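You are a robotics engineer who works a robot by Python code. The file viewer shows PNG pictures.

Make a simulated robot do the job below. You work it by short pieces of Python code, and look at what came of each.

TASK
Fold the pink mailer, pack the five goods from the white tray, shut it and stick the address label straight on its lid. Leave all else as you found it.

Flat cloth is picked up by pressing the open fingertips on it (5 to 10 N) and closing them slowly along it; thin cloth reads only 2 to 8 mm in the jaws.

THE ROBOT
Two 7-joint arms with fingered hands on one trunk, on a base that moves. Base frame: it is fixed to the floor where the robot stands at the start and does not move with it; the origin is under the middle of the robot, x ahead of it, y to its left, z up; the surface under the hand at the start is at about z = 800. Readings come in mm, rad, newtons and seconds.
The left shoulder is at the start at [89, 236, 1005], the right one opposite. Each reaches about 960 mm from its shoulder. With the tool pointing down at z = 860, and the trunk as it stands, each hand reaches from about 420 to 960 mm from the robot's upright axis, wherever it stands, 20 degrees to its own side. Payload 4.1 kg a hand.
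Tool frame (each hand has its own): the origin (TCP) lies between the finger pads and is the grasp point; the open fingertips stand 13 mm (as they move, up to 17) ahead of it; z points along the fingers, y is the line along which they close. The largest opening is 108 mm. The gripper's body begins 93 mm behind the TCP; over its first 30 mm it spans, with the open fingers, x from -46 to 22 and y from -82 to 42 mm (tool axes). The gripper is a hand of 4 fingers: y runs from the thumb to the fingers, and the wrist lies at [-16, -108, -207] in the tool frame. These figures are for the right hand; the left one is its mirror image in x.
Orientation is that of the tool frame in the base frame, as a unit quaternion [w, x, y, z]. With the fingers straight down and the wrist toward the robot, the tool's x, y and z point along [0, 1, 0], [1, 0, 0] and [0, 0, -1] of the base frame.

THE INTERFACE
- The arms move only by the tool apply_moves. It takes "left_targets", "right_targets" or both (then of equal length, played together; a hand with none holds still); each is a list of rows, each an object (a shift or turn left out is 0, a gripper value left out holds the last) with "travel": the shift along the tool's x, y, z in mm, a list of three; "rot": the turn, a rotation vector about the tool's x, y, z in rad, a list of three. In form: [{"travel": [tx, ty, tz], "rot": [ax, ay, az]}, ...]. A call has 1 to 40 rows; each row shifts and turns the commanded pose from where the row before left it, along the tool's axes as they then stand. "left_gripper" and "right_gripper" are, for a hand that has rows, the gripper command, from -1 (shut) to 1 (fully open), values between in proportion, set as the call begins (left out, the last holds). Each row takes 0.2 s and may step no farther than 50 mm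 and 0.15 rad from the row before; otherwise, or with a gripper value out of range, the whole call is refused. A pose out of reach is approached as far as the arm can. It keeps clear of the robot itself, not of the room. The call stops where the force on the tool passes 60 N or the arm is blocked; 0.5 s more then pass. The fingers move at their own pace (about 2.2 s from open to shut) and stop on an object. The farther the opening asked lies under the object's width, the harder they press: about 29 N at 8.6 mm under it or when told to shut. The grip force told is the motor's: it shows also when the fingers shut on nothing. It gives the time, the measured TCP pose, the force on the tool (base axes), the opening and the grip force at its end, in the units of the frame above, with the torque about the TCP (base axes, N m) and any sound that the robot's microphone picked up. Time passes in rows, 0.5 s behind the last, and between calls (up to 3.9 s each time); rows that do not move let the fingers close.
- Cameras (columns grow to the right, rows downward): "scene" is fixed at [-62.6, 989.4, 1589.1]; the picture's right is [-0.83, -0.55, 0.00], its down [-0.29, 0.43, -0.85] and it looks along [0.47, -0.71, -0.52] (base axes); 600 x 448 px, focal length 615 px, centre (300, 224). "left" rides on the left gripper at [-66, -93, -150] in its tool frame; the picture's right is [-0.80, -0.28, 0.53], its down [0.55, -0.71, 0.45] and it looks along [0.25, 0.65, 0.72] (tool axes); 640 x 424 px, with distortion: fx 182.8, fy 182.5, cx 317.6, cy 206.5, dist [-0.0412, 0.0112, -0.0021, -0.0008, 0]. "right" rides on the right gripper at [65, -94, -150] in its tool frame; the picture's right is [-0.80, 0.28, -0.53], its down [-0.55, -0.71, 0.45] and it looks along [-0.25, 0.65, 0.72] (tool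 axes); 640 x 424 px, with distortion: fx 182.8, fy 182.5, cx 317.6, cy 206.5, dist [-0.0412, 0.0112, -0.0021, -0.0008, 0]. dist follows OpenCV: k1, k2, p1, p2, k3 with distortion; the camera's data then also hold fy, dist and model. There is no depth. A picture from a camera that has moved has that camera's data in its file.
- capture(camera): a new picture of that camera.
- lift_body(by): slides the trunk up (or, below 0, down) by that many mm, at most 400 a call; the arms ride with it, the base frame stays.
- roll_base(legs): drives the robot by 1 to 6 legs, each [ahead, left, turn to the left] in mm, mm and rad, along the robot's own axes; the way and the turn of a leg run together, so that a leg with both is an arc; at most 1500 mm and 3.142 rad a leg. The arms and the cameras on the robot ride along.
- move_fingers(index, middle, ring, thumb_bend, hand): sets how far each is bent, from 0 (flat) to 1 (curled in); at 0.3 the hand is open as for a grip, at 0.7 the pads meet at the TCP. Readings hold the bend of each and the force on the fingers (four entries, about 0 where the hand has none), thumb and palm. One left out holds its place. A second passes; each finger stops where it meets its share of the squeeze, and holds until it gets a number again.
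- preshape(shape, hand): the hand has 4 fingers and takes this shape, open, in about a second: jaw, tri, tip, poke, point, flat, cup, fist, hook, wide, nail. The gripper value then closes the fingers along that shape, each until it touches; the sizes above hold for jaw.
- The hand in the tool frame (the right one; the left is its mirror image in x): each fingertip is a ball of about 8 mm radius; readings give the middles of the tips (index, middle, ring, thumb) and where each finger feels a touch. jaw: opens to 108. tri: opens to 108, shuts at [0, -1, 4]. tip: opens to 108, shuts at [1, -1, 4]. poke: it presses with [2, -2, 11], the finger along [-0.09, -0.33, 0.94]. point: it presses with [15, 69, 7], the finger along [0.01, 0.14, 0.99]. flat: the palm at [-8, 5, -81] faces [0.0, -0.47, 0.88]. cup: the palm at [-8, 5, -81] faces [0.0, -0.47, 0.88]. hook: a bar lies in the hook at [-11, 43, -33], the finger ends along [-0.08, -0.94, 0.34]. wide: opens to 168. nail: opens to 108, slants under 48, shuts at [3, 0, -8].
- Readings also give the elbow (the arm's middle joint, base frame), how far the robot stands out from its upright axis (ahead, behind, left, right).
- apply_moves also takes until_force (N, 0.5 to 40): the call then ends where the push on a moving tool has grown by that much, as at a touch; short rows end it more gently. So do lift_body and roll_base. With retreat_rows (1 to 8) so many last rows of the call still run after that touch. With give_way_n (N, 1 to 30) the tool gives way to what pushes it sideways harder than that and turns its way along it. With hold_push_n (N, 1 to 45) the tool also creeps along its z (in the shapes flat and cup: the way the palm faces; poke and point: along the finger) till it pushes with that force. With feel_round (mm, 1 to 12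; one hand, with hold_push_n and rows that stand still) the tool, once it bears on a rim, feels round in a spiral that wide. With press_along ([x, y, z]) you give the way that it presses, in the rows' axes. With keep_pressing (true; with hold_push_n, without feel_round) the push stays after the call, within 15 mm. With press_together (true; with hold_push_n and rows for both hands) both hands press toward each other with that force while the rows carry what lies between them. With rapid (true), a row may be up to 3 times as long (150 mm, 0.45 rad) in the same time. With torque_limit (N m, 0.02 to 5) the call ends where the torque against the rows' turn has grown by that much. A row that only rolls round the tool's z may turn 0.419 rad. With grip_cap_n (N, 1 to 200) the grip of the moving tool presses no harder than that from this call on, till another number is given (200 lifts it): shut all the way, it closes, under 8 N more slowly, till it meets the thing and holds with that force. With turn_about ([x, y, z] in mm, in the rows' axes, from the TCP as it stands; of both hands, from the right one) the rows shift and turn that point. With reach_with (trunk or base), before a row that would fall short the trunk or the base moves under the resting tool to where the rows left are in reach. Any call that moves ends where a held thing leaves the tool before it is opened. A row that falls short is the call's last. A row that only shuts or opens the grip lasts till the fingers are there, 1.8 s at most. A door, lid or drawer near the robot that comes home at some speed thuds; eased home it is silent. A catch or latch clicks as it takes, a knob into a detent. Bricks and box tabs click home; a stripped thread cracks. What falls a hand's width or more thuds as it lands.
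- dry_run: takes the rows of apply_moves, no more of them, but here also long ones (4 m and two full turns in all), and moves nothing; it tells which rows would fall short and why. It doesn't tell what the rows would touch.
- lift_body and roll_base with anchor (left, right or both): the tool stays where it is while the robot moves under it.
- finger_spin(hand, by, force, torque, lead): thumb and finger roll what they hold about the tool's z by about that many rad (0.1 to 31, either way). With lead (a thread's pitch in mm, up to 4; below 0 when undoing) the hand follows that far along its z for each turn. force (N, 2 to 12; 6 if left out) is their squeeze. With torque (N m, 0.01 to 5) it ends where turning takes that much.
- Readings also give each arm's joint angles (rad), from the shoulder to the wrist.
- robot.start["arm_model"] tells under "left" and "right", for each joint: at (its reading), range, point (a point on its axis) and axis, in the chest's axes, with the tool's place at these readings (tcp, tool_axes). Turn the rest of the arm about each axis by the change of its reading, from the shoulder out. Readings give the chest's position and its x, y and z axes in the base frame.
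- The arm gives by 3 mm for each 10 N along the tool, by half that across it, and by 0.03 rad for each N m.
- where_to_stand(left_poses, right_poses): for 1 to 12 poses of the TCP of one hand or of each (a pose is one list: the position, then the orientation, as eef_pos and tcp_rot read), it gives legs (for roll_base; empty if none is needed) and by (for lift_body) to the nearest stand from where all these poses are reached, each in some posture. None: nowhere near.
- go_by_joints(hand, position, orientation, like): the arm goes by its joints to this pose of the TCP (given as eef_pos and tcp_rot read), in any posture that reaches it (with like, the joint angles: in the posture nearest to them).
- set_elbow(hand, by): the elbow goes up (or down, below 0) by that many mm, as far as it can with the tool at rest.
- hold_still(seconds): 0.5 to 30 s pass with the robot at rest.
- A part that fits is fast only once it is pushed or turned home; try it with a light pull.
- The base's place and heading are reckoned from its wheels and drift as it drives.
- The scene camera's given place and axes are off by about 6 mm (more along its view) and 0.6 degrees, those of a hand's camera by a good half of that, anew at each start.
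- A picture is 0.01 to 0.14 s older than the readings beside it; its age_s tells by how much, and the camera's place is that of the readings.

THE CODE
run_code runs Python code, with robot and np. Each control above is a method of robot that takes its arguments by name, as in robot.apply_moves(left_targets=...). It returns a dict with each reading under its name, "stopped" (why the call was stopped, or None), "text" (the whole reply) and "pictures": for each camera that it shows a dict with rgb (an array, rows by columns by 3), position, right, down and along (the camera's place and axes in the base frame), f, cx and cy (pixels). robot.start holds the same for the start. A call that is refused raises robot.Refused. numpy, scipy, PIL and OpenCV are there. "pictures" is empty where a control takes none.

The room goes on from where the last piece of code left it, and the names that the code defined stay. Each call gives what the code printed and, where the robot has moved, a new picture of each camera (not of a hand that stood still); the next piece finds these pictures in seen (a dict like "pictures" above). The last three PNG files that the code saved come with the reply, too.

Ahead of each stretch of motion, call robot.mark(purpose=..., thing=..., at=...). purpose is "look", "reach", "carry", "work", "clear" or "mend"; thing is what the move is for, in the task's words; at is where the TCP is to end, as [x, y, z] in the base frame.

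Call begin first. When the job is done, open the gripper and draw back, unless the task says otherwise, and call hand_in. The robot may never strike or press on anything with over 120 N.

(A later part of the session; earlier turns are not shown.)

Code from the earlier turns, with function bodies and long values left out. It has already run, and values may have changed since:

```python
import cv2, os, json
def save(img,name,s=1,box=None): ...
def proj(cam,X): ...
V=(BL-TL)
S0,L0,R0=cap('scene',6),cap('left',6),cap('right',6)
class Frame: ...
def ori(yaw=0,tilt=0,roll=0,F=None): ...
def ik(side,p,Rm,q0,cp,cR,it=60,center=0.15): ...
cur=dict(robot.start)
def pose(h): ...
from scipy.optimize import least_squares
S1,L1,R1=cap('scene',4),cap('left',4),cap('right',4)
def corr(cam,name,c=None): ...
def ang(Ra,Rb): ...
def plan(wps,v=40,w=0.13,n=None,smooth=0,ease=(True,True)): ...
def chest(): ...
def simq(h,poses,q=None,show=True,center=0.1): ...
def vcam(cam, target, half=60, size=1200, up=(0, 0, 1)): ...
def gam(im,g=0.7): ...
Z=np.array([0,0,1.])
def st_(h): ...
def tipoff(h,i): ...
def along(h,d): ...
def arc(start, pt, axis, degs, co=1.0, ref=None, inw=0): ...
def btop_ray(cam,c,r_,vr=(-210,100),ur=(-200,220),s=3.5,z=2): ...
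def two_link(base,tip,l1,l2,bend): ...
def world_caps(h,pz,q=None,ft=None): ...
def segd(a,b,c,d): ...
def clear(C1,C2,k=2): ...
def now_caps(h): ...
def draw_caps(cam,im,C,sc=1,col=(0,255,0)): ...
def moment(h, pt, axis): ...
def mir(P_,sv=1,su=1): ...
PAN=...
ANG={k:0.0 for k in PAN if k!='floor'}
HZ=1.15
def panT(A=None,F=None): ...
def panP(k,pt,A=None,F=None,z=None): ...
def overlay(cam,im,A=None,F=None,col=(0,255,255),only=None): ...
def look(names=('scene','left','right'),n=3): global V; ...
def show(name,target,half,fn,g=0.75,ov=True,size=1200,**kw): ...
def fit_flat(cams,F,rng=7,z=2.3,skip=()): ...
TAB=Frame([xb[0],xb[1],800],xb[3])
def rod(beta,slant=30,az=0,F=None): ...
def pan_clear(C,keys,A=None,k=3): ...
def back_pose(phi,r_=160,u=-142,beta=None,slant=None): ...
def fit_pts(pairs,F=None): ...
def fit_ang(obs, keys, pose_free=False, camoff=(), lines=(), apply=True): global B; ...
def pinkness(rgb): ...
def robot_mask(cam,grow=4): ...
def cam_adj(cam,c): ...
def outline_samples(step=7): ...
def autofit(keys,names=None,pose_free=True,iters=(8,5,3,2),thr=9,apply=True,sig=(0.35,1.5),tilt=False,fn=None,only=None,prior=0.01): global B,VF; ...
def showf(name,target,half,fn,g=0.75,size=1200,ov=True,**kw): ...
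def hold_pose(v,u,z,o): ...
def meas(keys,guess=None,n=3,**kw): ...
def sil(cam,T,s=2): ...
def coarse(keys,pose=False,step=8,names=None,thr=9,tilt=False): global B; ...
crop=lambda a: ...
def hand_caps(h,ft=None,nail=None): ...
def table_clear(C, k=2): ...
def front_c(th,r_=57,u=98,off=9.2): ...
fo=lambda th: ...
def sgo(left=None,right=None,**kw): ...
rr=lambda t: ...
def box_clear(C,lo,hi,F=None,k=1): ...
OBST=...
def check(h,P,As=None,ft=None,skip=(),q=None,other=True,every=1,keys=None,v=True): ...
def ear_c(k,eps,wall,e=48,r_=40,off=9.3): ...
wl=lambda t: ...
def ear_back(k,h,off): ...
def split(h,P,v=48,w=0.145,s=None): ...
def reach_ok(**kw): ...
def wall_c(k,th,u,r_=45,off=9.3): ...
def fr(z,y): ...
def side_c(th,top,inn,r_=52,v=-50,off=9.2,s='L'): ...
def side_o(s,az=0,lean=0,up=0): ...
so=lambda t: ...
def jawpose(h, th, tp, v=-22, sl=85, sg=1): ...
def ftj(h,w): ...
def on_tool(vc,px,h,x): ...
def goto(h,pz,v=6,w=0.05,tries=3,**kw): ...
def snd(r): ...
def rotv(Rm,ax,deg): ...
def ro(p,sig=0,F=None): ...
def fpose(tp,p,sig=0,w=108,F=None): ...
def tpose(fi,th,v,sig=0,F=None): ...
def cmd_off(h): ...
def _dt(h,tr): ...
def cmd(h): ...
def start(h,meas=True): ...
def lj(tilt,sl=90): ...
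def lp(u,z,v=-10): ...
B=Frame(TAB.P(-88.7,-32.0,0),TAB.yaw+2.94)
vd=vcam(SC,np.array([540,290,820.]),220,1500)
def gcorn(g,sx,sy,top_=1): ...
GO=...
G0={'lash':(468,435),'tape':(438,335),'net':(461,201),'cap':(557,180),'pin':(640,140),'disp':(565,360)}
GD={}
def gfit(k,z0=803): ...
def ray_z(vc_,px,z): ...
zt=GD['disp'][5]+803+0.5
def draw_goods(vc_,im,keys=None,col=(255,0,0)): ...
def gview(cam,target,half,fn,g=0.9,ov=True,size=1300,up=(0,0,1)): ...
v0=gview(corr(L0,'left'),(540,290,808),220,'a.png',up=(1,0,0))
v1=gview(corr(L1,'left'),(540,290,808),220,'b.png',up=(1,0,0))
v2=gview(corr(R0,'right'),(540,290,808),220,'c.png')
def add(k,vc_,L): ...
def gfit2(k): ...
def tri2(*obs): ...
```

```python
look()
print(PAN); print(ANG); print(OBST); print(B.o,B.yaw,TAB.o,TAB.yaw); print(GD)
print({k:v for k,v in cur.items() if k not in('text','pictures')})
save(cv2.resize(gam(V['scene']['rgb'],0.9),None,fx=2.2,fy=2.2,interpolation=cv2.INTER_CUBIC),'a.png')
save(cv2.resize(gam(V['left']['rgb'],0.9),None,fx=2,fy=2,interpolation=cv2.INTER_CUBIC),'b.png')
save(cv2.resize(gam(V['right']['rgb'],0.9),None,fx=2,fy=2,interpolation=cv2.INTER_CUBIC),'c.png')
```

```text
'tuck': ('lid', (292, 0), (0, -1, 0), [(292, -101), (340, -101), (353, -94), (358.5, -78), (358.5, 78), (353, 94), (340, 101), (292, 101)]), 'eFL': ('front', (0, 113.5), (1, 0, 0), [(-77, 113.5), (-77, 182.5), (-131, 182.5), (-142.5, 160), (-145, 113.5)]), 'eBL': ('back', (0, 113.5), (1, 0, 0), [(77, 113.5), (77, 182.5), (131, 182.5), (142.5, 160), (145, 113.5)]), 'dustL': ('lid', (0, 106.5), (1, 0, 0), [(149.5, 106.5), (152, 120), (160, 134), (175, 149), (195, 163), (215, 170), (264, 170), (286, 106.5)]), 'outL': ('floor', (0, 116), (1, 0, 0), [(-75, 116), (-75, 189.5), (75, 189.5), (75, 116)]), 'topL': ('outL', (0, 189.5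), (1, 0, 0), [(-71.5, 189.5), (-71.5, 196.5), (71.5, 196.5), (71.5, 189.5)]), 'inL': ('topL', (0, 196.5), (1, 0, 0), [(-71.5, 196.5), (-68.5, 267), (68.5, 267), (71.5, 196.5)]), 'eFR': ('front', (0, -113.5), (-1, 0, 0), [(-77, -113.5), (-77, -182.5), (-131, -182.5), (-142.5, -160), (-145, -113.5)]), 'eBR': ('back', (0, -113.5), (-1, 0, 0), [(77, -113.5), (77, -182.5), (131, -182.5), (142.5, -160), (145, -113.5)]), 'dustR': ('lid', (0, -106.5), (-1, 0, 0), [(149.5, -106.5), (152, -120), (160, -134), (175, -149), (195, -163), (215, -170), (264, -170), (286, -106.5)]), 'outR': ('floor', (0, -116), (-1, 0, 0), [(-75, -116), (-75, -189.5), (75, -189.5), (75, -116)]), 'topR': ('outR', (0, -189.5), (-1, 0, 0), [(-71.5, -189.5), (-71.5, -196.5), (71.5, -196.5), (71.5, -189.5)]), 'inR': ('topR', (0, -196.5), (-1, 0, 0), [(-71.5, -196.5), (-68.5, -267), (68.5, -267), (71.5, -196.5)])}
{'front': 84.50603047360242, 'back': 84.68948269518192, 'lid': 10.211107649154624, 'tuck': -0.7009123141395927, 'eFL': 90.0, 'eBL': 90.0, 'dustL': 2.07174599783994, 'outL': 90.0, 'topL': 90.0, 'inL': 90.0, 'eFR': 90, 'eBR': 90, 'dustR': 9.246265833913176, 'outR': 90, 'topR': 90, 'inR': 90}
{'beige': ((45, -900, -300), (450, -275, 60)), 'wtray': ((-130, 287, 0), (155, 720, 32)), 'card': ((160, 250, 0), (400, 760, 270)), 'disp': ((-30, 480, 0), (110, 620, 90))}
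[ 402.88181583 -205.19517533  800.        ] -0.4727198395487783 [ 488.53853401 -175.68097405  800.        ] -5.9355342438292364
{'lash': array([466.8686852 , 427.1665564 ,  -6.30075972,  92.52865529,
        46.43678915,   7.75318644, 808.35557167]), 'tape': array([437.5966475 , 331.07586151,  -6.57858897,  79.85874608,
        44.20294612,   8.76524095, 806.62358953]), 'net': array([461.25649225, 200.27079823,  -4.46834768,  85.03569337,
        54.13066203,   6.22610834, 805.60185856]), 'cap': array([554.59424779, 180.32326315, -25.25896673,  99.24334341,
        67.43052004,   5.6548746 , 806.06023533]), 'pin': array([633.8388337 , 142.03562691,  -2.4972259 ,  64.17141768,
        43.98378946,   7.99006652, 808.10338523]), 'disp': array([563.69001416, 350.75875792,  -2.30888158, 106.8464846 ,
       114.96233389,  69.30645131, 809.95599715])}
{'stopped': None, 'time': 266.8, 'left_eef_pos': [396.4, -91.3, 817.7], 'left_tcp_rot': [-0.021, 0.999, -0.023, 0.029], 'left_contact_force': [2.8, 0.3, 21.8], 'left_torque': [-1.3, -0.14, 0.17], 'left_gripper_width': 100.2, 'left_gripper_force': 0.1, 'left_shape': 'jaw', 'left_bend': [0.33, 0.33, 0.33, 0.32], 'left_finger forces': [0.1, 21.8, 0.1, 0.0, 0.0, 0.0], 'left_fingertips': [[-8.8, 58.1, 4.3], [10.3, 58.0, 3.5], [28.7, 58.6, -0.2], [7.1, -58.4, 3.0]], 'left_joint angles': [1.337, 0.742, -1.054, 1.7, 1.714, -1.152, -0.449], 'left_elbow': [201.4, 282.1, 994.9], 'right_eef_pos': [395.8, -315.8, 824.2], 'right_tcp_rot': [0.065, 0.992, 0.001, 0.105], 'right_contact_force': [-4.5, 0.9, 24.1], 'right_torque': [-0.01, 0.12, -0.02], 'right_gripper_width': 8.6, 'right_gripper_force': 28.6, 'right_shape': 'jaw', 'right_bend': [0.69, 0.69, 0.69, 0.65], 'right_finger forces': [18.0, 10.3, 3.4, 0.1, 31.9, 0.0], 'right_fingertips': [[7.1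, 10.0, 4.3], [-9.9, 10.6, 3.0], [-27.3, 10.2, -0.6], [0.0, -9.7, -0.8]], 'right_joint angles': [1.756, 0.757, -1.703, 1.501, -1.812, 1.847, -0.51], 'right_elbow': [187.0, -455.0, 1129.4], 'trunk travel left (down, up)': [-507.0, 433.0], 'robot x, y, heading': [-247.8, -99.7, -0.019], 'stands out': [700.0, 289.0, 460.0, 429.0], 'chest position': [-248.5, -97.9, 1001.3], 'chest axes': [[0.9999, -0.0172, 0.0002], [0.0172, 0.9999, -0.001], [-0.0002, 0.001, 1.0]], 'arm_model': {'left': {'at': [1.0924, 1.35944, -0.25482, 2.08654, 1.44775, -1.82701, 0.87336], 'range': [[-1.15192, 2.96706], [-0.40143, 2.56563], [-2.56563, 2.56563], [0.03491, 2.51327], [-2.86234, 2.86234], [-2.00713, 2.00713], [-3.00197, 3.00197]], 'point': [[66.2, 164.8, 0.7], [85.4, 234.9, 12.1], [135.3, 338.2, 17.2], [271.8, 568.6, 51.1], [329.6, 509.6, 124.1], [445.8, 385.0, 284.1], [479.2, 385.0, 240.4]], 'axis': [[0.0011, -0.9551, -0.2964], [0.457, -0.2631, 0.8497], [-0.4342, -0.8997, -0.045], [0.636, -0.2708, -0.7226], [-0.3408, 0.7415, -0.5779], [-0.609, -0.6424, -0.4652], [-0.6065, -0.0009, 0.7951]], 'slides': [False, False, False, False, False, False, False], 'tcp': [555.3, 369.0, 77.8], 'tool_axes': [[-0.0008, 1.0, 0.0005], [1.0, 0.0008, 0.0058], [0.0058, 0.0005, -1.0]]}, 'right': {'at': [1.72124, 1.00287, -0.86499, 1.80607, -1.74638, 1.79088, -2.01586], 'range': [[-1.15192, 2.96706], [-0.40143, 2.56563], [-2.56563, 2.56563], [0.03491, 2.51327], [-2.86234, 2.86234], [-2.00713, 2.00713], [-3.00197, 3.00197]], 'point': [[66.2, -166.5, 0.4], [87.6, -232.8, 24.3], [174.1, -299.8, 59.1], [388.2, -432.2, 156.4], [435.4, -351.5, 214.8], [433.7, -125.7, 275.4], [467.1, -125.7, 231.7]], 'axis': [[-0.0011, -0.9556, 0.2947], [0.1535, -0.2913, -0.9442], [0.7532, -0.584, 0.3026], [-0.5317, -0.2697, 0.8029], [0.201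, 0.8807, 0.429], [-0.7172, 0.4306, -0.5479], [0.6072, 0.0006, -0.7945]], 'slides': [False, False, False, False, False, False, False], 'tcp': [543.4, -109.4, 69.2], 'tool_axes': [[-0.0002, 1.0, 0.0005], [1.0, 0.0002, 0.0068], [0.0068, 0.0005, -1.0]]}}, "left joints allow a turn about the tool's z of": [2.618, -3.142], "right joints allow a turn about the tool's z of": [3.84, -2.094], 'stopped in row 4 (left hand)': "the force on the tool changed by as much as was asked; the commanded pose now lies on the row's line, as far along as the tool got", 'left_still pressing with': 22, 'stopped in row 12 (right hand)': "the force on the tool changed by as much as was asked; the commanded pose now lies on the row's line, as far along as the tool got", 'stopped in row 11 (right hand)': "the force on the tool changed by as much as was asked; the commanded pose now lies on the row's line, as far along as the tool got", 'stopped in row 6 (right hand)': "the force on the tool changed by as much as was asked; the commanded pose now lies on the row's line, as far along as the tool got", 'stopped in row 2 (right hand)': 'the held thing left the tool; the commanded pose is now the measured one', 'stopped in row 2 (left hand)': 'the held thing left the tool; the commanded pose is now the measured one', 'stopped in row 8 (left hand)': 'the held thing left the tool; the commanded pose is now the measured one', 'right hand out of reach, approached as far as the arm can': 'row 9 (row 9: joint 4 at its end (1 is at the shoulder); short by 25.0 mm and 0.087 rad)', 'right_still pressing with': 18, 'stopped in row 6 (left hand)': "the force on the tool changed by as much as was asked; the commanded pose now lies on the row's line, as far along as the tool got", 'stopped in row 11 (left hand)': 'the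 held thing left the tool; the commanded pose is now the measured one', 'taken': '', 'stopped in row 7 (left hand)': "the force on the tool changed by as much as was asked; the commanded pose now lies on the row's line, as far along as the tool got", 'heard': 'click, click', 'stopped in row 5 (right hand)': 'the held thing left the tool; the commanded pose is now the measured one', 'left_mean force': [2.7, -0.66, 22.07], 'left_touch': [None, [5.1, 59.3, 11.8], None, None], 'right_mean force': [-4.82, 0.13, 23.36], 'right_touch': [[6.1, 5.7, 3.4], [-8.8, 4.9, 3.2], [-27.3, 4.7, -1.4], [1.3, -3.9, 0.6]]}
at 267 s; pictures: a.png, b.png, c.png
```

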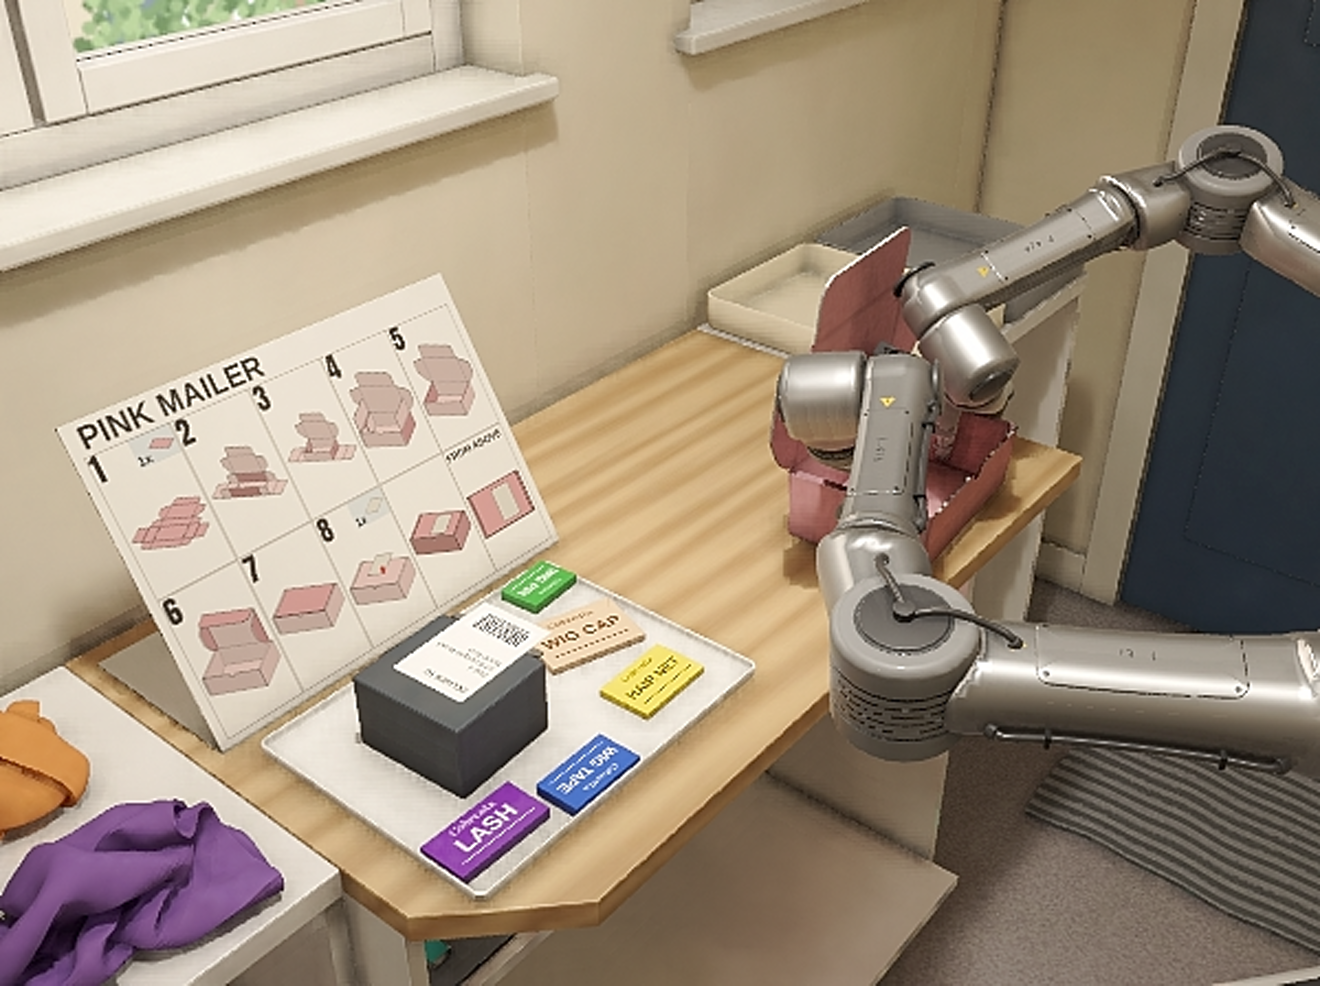

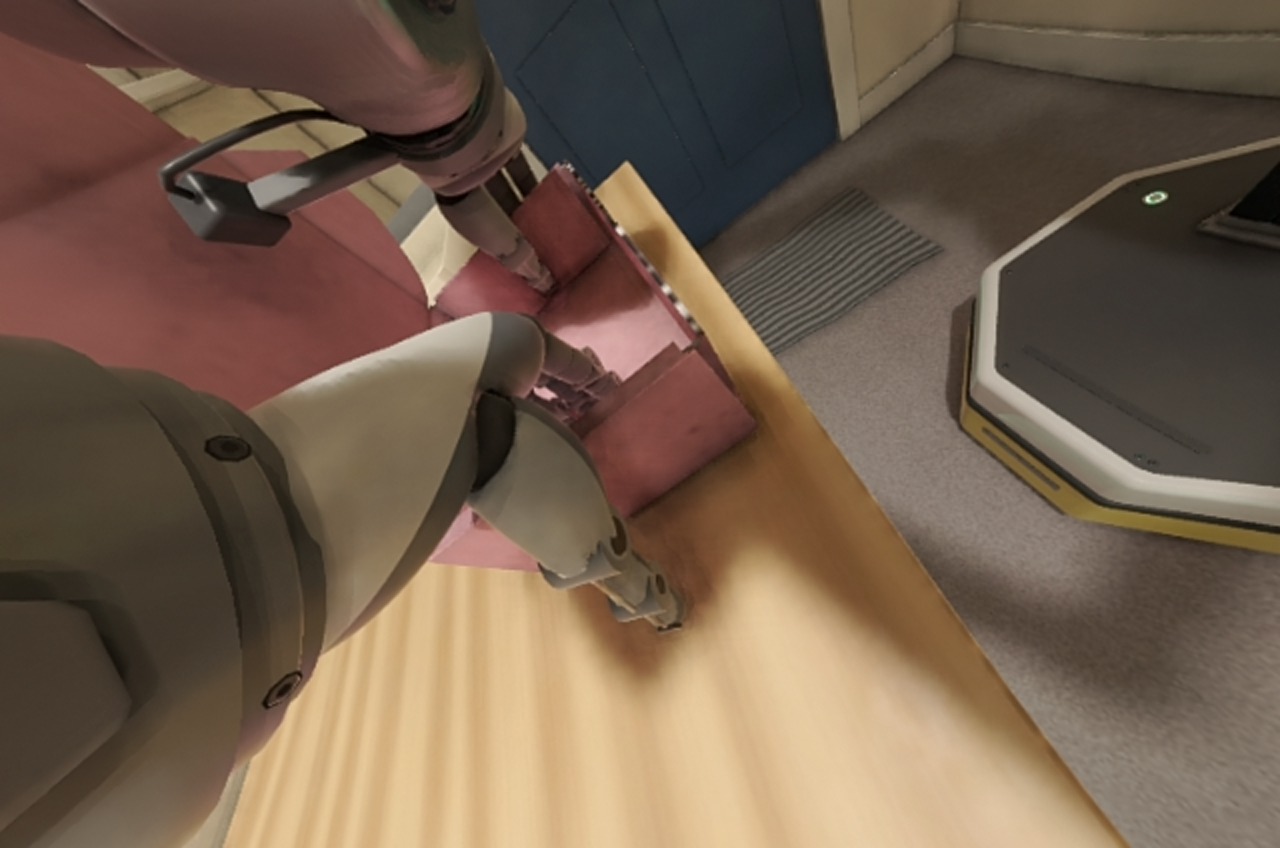

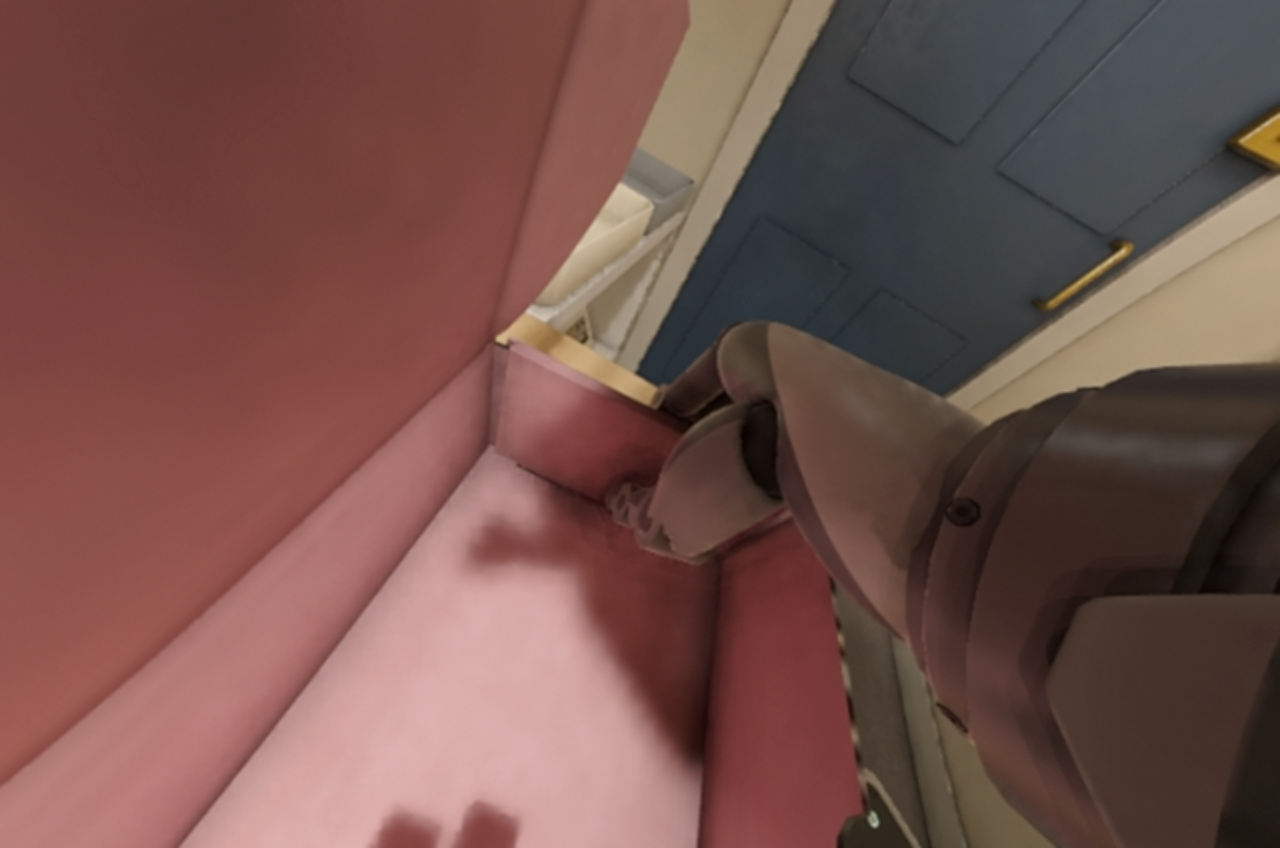

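```python
print(PAN['lid'],PAN['back'],PAN['front'],HZ)
print('L',np.round(B.inv(pose('left')[0]),1),'R',np.round(B.inv(pose('right')[0]),1))
Bn=Frame(B.P(4,102,0),B.yaw); print(Bn.o,TAB.inv(Bn.o))
BASE=Frame(np.array([0,0,0.]),0)
def gpose(k,dz=0,along=0,yaw_add=0,tilt=1.2):
    x,y,yw,L,W,H,z0=GD[k]; Rm=ori(yw+yaw_add,tilt,0,BASE); c=np.array([x,y,806+12.3+dz])+along*np.array([-np.sin(np.radians(yw)),np.cos(np.radians(yw)),0]); return (c,Rm)
for k in['net','cap','pin','lash','tape']:
    P=plan([pose('left'),(pose('left')[0]+Z*100,pose('left')[1]),gpose(k,60),gpose(k)]); print(k,end=' '); o=simq('left',P)
def sideR(psi,sl,h,F):
    # hand from the side: psi=90 pointing inward, psi=0 pointing to the back; fingers behind/outside
    Rm=rod(0,sl,psi-90,F)
    if h=='left':
        M=F.R@np.diag([1,-1,1.])@F.R.T; Rm=M@Rm@np.diag([-1,1,1.])
    return Rm
for h,sg in(('left',1),('right',-1)):
  for sl in(15,30):
    wp=[pose(h),(pose(h)[0]+Z*100,pose(h)[1]),(Bn.P(60,sg*230,170),sideR(90,sl,h,Bn))]
    for al,psi in((0,90),(55,25),(93,55)):
        wp.append((Bn.P(72-42*np.sin(np.radians(al)),sg*(106.5+42*np.cos(np.radians(al))),170),sideR(psi,sl,h,Bn)))
    wp.append((Bn.P(-50,sg*105,110),sideR(60,sl,h,Bn)))
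    q=None
    for a,b in zip(wp[:-1],wp[1:]):
        print(h,sl,end=' '); o=simq(h,plan([a,b]),q=q); q=o[-1][0]
```

```text
('back', (147.5, 0), (0, -1, 0), [(147.5, -106.5), (292, -106.5), (292, 106.5), (147.5, 106.5)]) ('floor', (74, 0), (0, -1, 0), [(74, -113.5), (147.5, -113.5), (147.5, 113.5), (74, 113.5)]) ('floor', (-74, 0), (0, 1, 0), [(-74, -113.5), (-147, -113.5), (-147, -11), (-139, -8), (-136, 0), (-139, 8), (-147, 11), (-147, 113.5), (-74, 113.5)]) 1.15
L [ -7.4 113.8  17.7] R [  -6.2 -110.7   24.2]
[ 407.72322294 -103.23164863  800.        ] [-87.8739929   63.70385098   0.        ]
net left max err 0.0 min margin 0.59 q [ 1.16  1.24 -1.16  1.9   1.01 -1.07  1.01] elbow [  80.  436. 1018.] min elbow z 1002
cap left max err 0.0 min margin 0.75 q [ 1.24  1.01 -1.09  1.43  1.35 -0.96  0.28] elbow [ 142.  374. 1001.] min elbow z 1001
pin left max err 0.0 min margin 0.75 q [ 1.37  0.74 -1.2   1.08  1.12 -1.01  0.68] elbow [ 199.  277. 1002.] min elbow z 1002
lash left max err 0.0 min margin 0.69 q [ 1.    1.43 -1.    1.53  1.43 -0.87  0.31] elbow [  14.  478. 1028.] min elbow z 1002
tape left max err 0.0 min margin 0.59 q [ 1.02  1.46 -1.06  1.84  1.21 -0.89  0.68] elbow [   6.  482. 1035.] min elbow z 1002
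left 15 left max err 0.0 min margin 0.73 q [ 1.47  0.76 -0.97  1.63  1.84 -1.28 -0.44] elbow [ 201.  272. 1048.] min elbow z 1012
left 15 left max err 0.0 min margin 0.74 q [ 0.73  1.06 -0.33  1.75  1.79 -0.72  0.97] elbow [ 53. 436. 902.] min elbow z 902
left 15 left max err 0.0 min margin 0.71 q [ 0.82  0.97 -0.47  1.81  1.51 -0.64  1.22] elbow [ 89. 404. 894.] min elbow z 894
left 15 left max err 0.0 min margin 0.36 q [ 0.68  0.14 -0.4   2.06 -0.5  -1.56  2.03] elbow [ 94. 145. 723.] min elbow z 723
left 15 left max err 0.0 min margin 0.33 q [ 0.62  0.25 -0.23  2.18  0.13 -1.34  1.74] elbow [ 82. 194. 718.] min elbow z 713
left 15 left max err 0.0 min margin 0.12 q [ 0.37  0.28 -0.29  2.39  0.16 -1.27  1.72] elbow [ -2. 222. 668.] min elbow z 668
left 30 left max err 0.0 min margin 0.73 q [ 1.47  0.76 -0.97  1.63  1.84 -1.28 -0.44] elbow [ 201.  272. 1048.] min elbow z 1012
left 30 left max err 0.0 min margin 0.74 q [ 0.92  1.21 -0.57  1.77  1.72 -0.74  1.02] elbow [ 59. 449. 972.] min elbow z 972
left 30 left max err 0.0 min margin 0.69 q [ 1.    1.08 -0.68  1.82  1.46 -0.71  1.26] elbow [ 99. 415. 962.] min elbow z 962
left 30 left max err 0.0 min margin 0.08 q [ 0.92  0.48 -0.64  2.09 -0.07 -1.93  2.27] elbow [159. 241. 824.] min elbow z 824
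left 30 left max err 0.0 min margin 0.12 q [ 0.78  0.49 -0.38  2.18  0.3  -1.56  1.87] elbow [127. 263. 789.] min elbow z 787
left 30 left max err 0.0 min margin 0.10 q [ 0.55  0.51 -0.41  2.41  0.26 -1.52  1.85] elbow [ 59. 289. 733.] min elbow z 733
right 15 right max err 0.0 min margin 0.25 q [ 2.08  0.76 -1.99  1.45 -1.54  1.72 -0.63] elbow [ 147. -423. 1232.] min elbow z 1175
right 15 right max err 0.0 min margin 0.31 q [ 0.76  0.97 -0.4   1.34 -1.05  0.81 -2.69] elbow [  59. -619.  883.] min elbow z 883
right 15 right max err 0.0 min margin 0.38 q [ 0.83  0.83 -0.39  1.37 -1.3   0.77 -2.5 ] elbow [  94. -577.  866.] min elbow z 866
right 15 right max err 0.0 min margin 0.07 q [ 1.89  0.92 -1.73  2.07 -2.63  1.53  0.23] elbow [ 144. -497. 1184.] min elbow z 867
right 15 right max err 0.0 min margin 0.08 q [ 1.25  1.15 -1.    2.08 -2.71  0.94 -0.45] elbow [  95. -617. 1031.] min elbow z 1031
right 15 right max err 0.0 min margin 0.14 q [ 0.65  0.97 -0.44  2.27 -2.7   1.   -0.89] elbow [  33. -625.  856.] min elbow z 856
right 30 right max err 0.0 min margin 0.25 q [ 2.08  0.76 -1.99  1.45 -1.54  1.72 -0.63] elbow [ 147. -423. 1232.] min elbow z 1175
right 30 right max err 0.0 min margin 0.32 q [ 0.97  1.16 -0.73  1.37 -1.03  0.76 -2.68] elbow [  60. -643.  969.] min elbow z 969
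right 30 right max err 0.0 min margin 0.40 q [ 1.04  1.02 -0.72  1.39 -1.27  0.74 -2.45] elbow [ 100. -606.  958.] min elbow z 958
right 30 right max err 0.0 min margin 0.34 q [ 1.69  0.97 -1.35  1.98 -2.45  1.59 -0.26] elbow [ 147. -529. 1132.] min elbow z 963
right 30 right max err 0.0 min margin 0.42 q [ 1.67  1.18 -1.42  1.99 -2.4   0.91 -0.55] elbow [  98. -589. 1138.] min elbow z 1138
right 30 right max err 0.0 min margin 0.25 q [ 1.42  1.24 -1.25  2.26 -2.56  0.99 -0.52] elbow [  77. -626. 1080.] min elbow z 1080
at 267 s; pictures: none, as the robot has not moved
```

```python
Bn=Frame(B.P(60,68,0),B.yaw); print(TAB.inv(Bn.o))
pl,Rl=pose('left'); pr,Rr=pose('right')
hov=gpose('net',55)
Pl=plan([(pl,Rl),(pl+Z*92,Rl),(B.P(0,250,122),ori(-60,0,0)),(hov[0]+np.array([-8,-35,22]),ori(-18,1,0)),hov],v=42,w=0.14,smooth=25)
n=len(Pl); print(n)
d=Bn.o-B.o
sl_=plan([(pr+Z*0.5,Rr),(pr+Z*0.5+d,Rr)],n=n-6)
s0=start('right')
Pr=plan([s0,(pr+Z*0.5,Rr)],n=3)+[(pr+Z*0.5,Rr)]*3+sl_
B0=B; ql=np.array(cur['left_joint angles'])
for i in range(n):
    B=Frame(B0.o+(Pr[i][0]-pr)*[1,1,0],B0.yaw)
    qr,_,_,_=ik('right',*Pr[i],np.array(cur['right_joint angles']),*chest())
    print(np.round(B0.inv(Pl[i][0])),end=' '); ql,w=check('left',[Pl[i]],q=ql,other=world_caps('right',Pr[i],qr))
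B=B0
print(reach_ok(left=Pl,right=Pr))
```

```text
[-28.89154394  35.18945611   0.        ]
15
[ -7. 114.  34.] 0 e0 m0.83 [ 1.7  1.7 -1.2 -0.5] [(17, 'idx3', 'floor'), (18, 'mid3', 'floor'), (23, 'ring3', 'floor')] [(19, 'idx3', 'table')] [(47, 'palm', 'wrist2')]
[ -7. 114.  65.] 0 e0 m0.79 [ 1.7  1.8 -1.2 -0.4] [(26, 'flange', 'dustL'), (36, 'palm', 'lid'), (38, 'palm', 'dustL')] [(50, 'idx3', 'table')] [(32, 'palm', 'wrist2')]
[ -7. 125. 104.] 0 e0 m0.76 [ 1.7  1.8 -1.2 -0.4] [(30, 'palm', 'lid'), (31, 'palm', 'dustL'), (33, 'palm', 'tuck')] [(89, 'idx3', 'table')] [(29, 'palm', 'wrist2')]
[ -5. 157. 114.] 0 e0 m0.78 [ 1.7  1.8 -1.2 -0.3] [(22, 'palm', 'dustL'), (25, 'idx3', 'inL'), (25, 'idx3', 'topL')] [(99, 'idx3', 'table')] [(57, 'idx1', 'wrist2')]
[ -3. 190. 117.] 0 e0 m0.73 [ 1.8  1.8 -1.2 -0.2] [(19, 'ring1', 'dustL'), (20, 'ring2', 'dustL'), (22, 'palm', 'dustL')] [(103, 'idx3', 'table')] [(87, 'idx1', 'wrist2')]
[ -1. 223. 119.] 0 e0 m0.68 [ 1.8  1.7 -1.2 -0.1] [(12, 'ring2', 'dustL'), (13, 'ring3', 'dustL'), (14, 'ring1', 'dustL')] [(89, 'th3', 'wtray')] [(119, 'idx1', 'wrist2')]
[  3. 253. 120.] 0 e0 m0.65 [ 1.9  1.7 -1.1  0.1] [(32, 'ring2', 'dustL'), (33, 'ring3', 'dustL'), (34, 'mid2', 'dustL')] [(79, 'th3', 'wtray')] [(147, 'idx1', 'wrist2')]
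[ 11. 277. 116.] 0 e0 m0.63 [ 1.9  1.6 -1.1  0.2] [(47, 'idx2', 'dustL'), (49, 'idx3', 'dustL'), (49, 'mid2', 'dustL')] [(72, 'th3', 'wtray')] [(169, 'idx1', 'wrist2')]
[ 19. 299. 111.] 0 e0 m0.61 [ 1.9  1.5 -1.1  0.3] [(58, 'idx2', 'dustL'), (60, 'idx3', 'dustL'), (64, 'idx1', 'dustL')] [(67, 'th3', 'wtray')] [(186, 'idx1', 'wrist2')]
[ 28. 322. 106.] 0 e0 m0.60 [ 1.9  1.4 -1.1  0.4] [(74, 'idx2', 'dustL'), (75, 'idx3', 'dustL'), (77, 'idx1', 'dustL')] [(62, 'th3', 'wtray')] [(201, 'palm', 'wrist2')]
[ 37. 345. 101.] 0 e0 m0.60 [ 1.9  1.4 -1.1  0.6] [(92, 'idx2', 'dustL'), (93, 'idx1', 'dustL'), (93, 'idx3', 'dustL')] [(56, 'th3', 'wtray')] [(214, 'cam', 'wrist2')]
[ 45. 367.  95.] 0 e0 m0.61 [ 1.9  1.3 -1.1  0.7] [(110, 'idx1', 'dustL'), (111, 'idx2', 'dustL'), (113, 'idx3', 'dustL')] [(50, 'th3', 'wtray')] [(210, 'cam', 'wrist2')]
[ 51. 387.  85.] 0 e0 m0.61 [ 1.9  1.2 -1.1  0.8] [(128, 'idx1', 'dustL'), (130, 'idx2', 'dustL'), (134, 'idx3', 'dustL')] [(40, 'th3', 'wtray')] [(205, 'cam', 'wrist2')]
[ 54. 400.  77.] 0 e0 m0.61 [ 1.9  1.1 -1.1  0.9] [(140, 'idx1', 'dustL'), (142, 'idx2', 'dustL'), (143, 'palm', 'dustL')] [(32, 'th3', 'wtray')] [(201, 'cam', 'wrist2')]
[ 55. 406.  73.] 0 e0 m0.61 [ 1.9  1.1 -1.1  1. ] [(145, 'idx1', 'dustL'), (147, 'idx2', 'dustL'), (147, 'palm', 'dustL')] [(28, 'th3', 'wtray')] [(199, 'cam', 'wrist2')]
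True
at 267 s; pictures: scene
```

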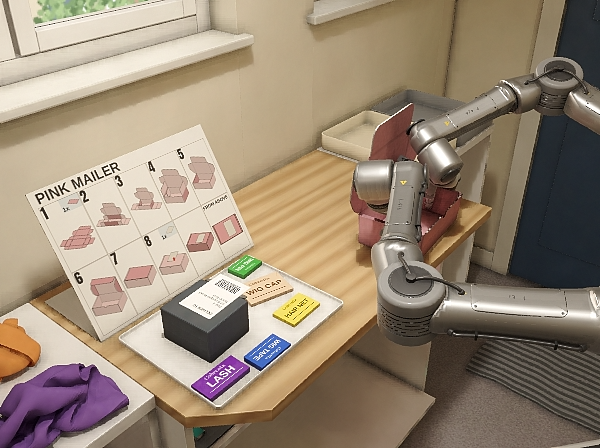

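```python
Pl=plan([(pl,Rl),(pl+Z*95,Rl),(B.P(-14,250,122),ori(-62,0,0)),(hov[0]+np.array([-8,-35,22]),ori(-18,1,0)),hov],v=42,w=0.14,smooth=22,n=n)
robot.mark(purpose='reach',thing='hair net',at=[round(float(a)) for a in hov[0]])
r=sgo(left=Pl,right=Pr); snd(r)
pr2,Rr2=pose('right'); print('right moved',np.round((pr2-pr)@B.R,1),np.degrees(ang(Rr,Rr2)))
```

```text
t 271.1 stopped: None | 
  left box [ 54.3 406.   74.5] F [ 0.2 -0.5 -0.2] w 100.6 g 0.0 ff [0.0, 0.1, 0.0, 0.0, 0.0, 0.0]
  right box [ 52.5 -42.3  25. ] F [-2.4 -0.1  2.9] w 6.4 g 28.8 ff [15.4, 7.4, 2.3, 0.0, 24.6, 0.0]
  tips [[111.7, 393.1, 71.4], [-2.1, 416.7, 70.5]] touch None [] mean [0. 0. 0.]
  tips [[59.8, -52.2, 22.8], [53.7, -33.0, 22.6]] touch [[6.9, 5.7, 4.1], [-8.7, 3.7, 3.3], [-27.0, 1.3, -1.1], [-0.6, -5.1, 1.0]] [[60.0, -48.3, 23.2], [44.6, -46.6, 20.5], [25.8, -44.1, 20.7], [52.1, -37.4, 23.2]] mean [0. 0. 0.]
   left rows 15 meas-aim [-0.8  0.   1.2] deg 0.28
   right rows 15 meas-aim [-1.4  0.4  0.3] deg 0.16
right moved [58.6 68.4  0.8] 0.1620539460850961
at 271 s; pictures: scene, right, left
```

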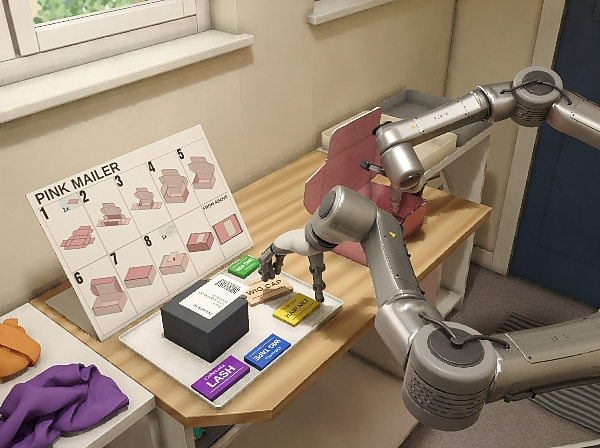

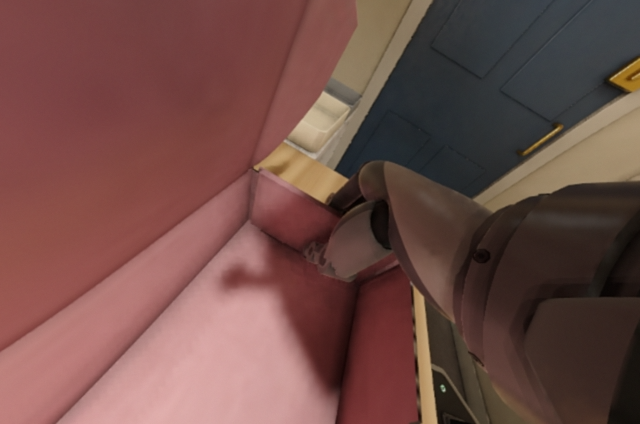

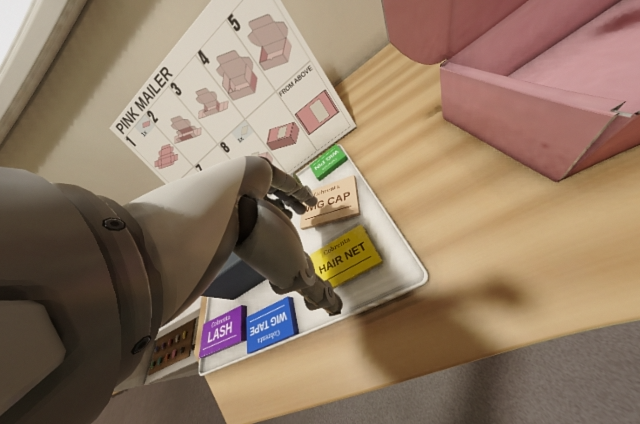

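```python
B=Frame(B0.o+(pr2-pr)*[1,1,0],B0.yaw); look()
_=autofit(['front','lid','dustL','dustR','tuck'],iters=(12,8,5,3,2))
print(B.o,B.yaw)
_=showf('left',(0,40,60),0.75,'a.png'); _=showf('scene',(0,0,120),0.2,'b.png')
vcn=gview(V['left'],[520,190,810],0.62,'c.png',up=(1,0,0))
```

```text
{'front': (84.1, 0.9), 'lid': (12.8, 0.4), 'dustL': (2.4, 0.9), 'dustR': (9.2, 1.3), 'tuck': (0.6, 1.3)} pose [ 8.1  0.3 -5.6] n {'scene': 156, 'left': 88, 'right': 37} med 0.32
  cams {'scene': [-0.0, 0.1, -0.0, 0.1, 0.0, 0.0], 'left': [0.1, 0.2, 0.1, 0.7, -0.0, -0.1], 'right': [-0.1, -0.1, -0.0, -1.0, 1.0, 0.2]}
[ 470.20763802 -137.0388682   800.        ] -6.032103009234478
at 271 s; pictures: a.png, b.png, c.png
```

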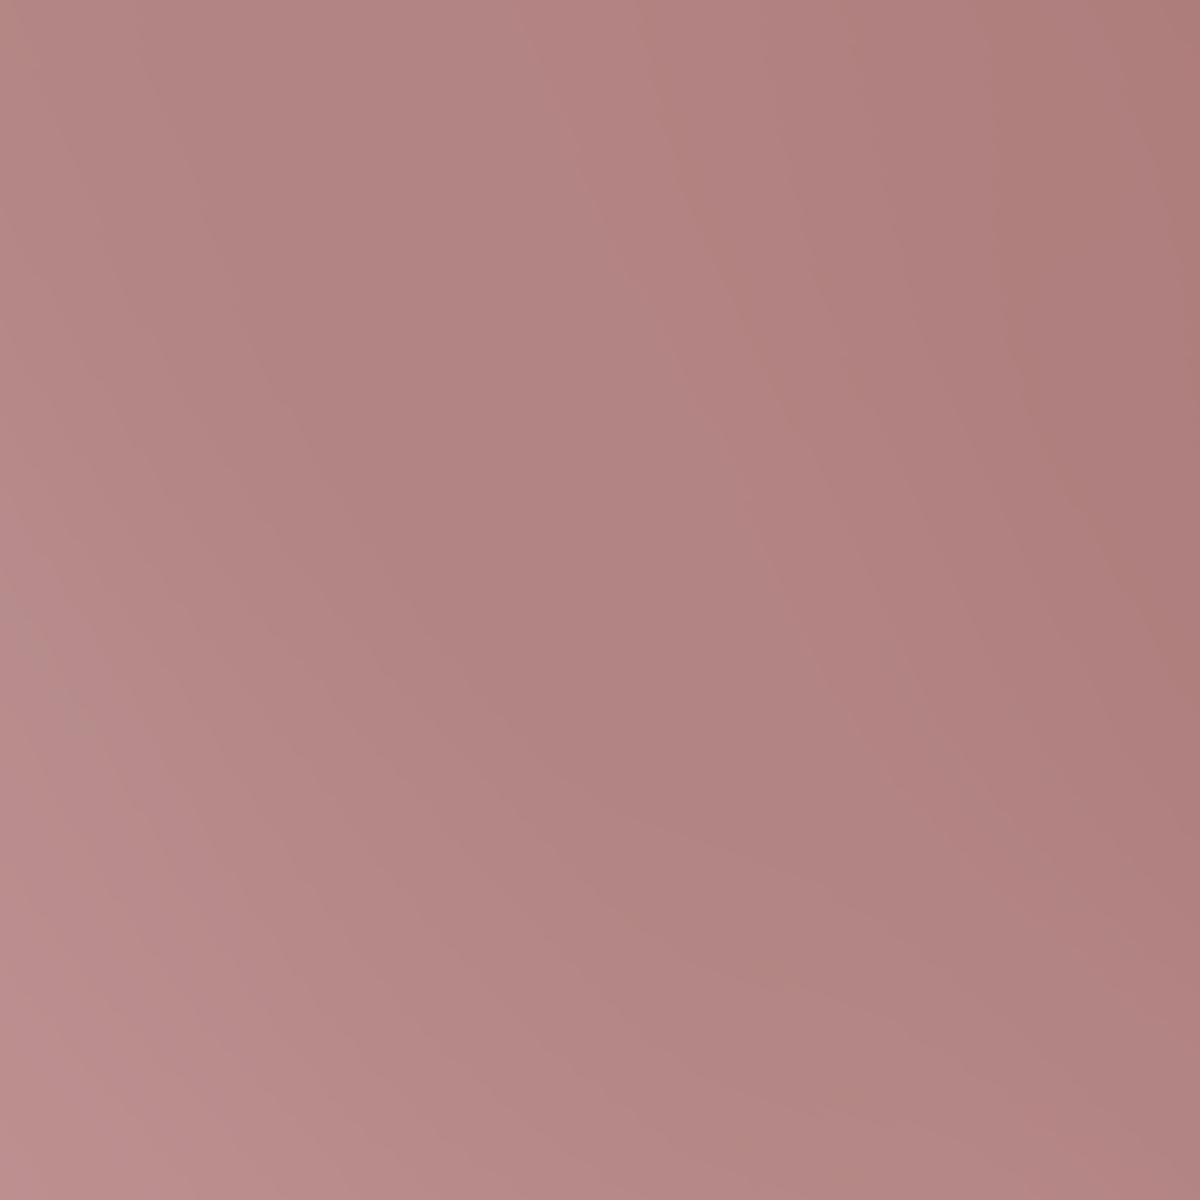

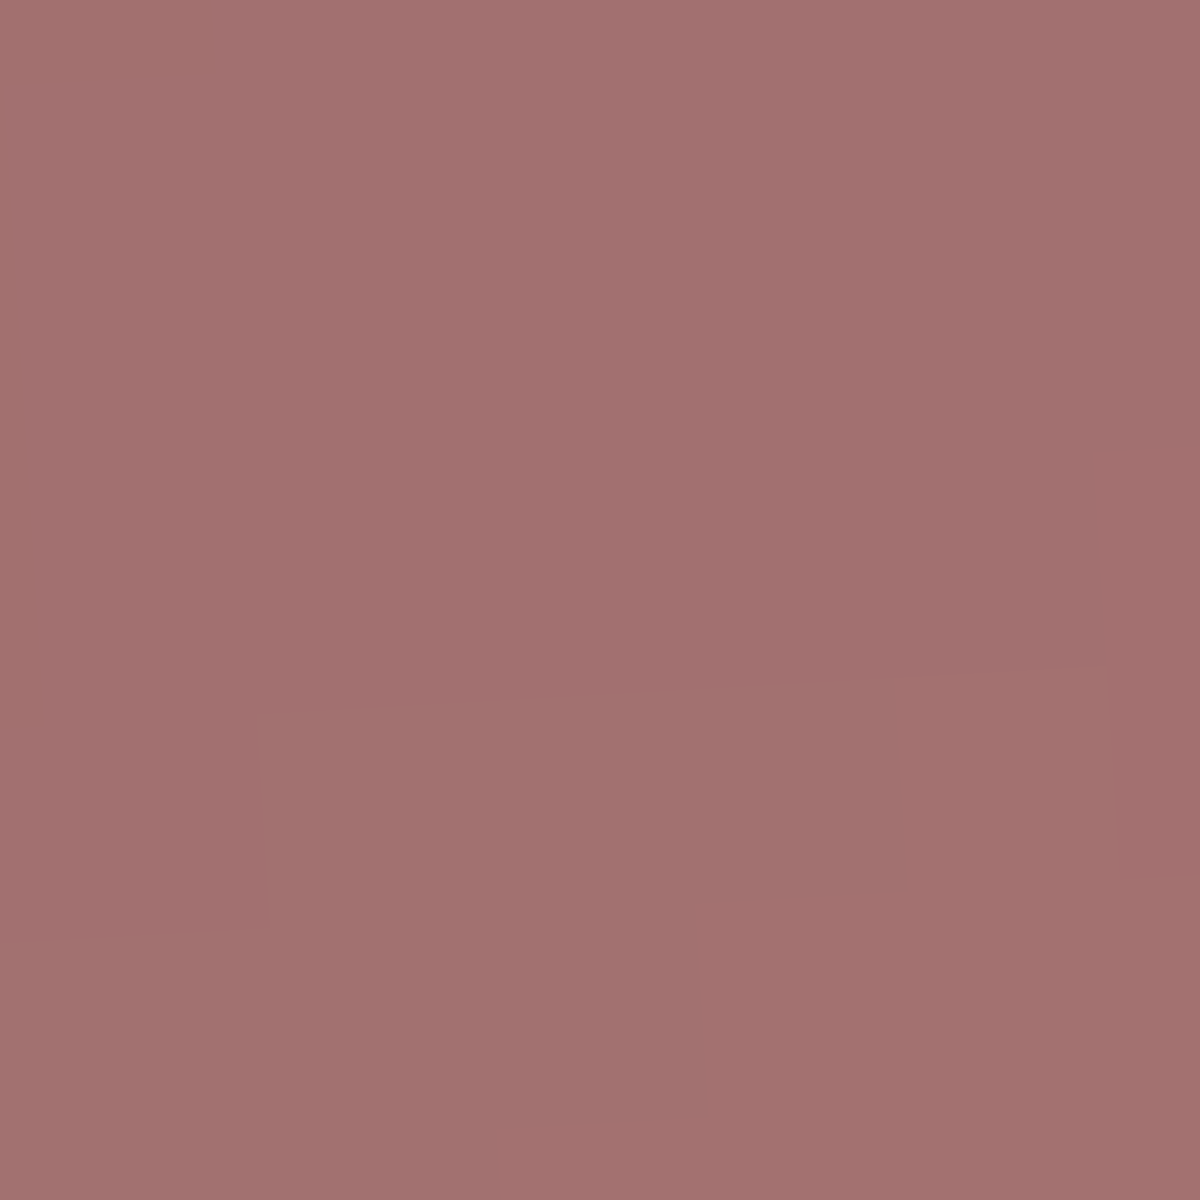

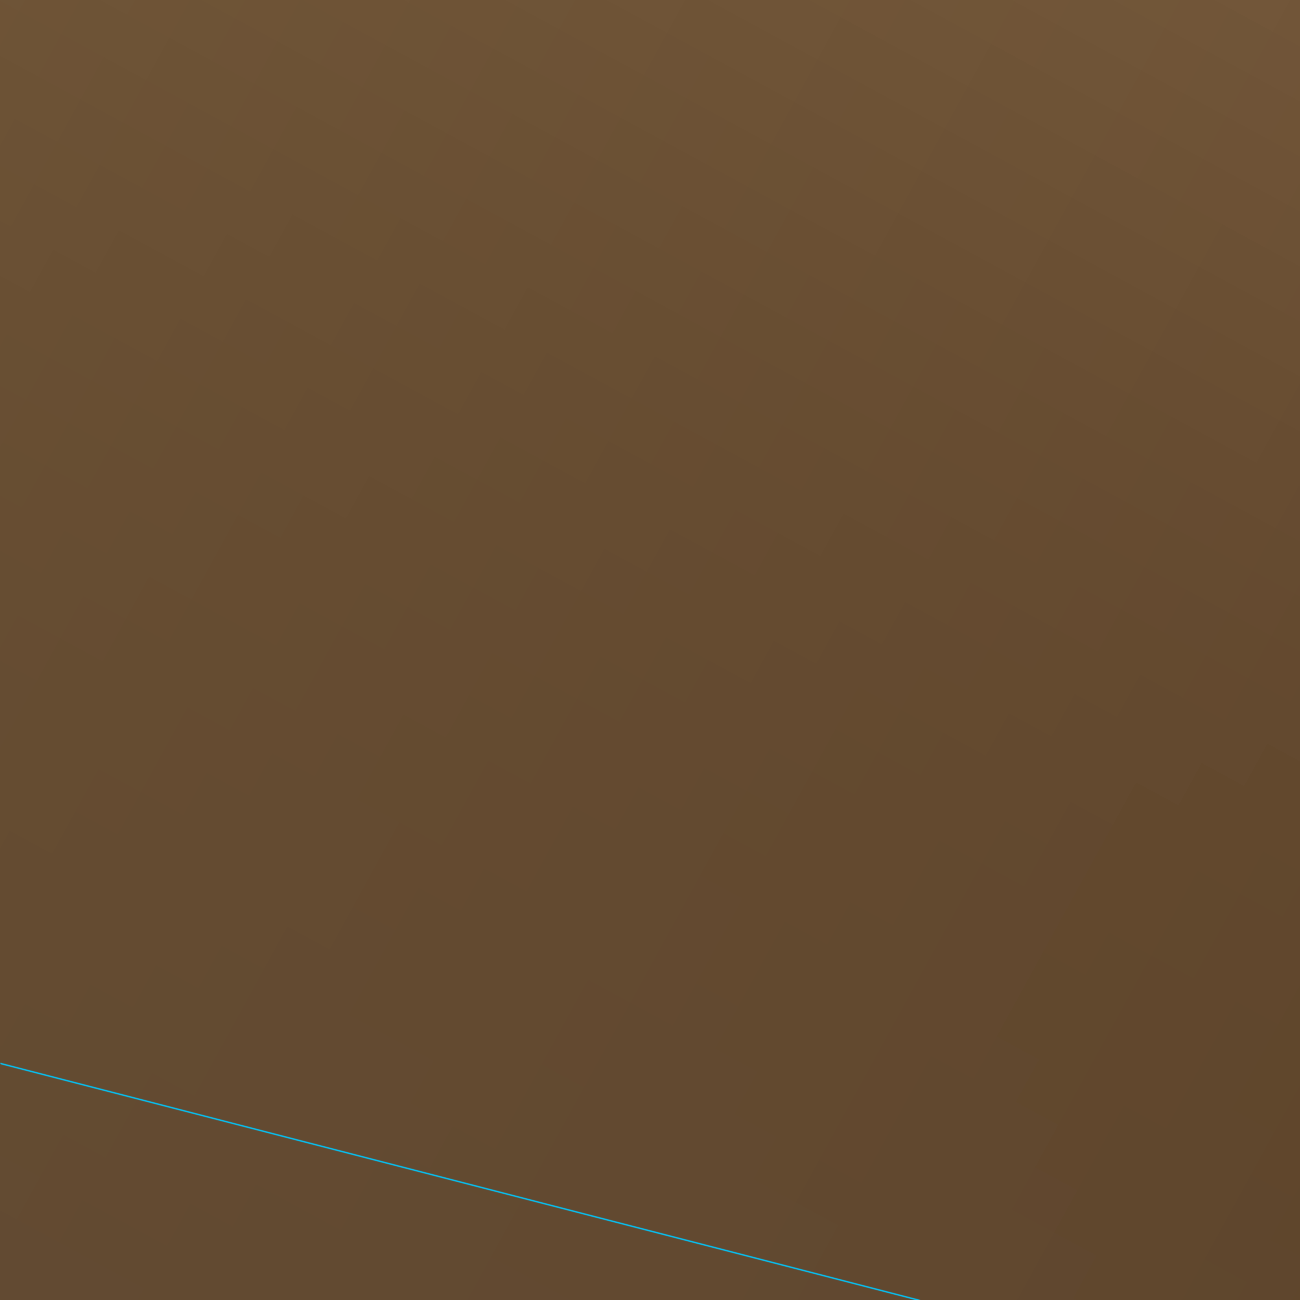

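```python
_=showf('left',(0,60,60),170,'a.png'); _=showf('scene',(0,0,120),230,'b.png')
vcn=gview(V['left'],[530,185,810],135,'c.png',up=(1,0,0))
```

```text
at 271 s; pictures: a.png, b.png, c.png
```

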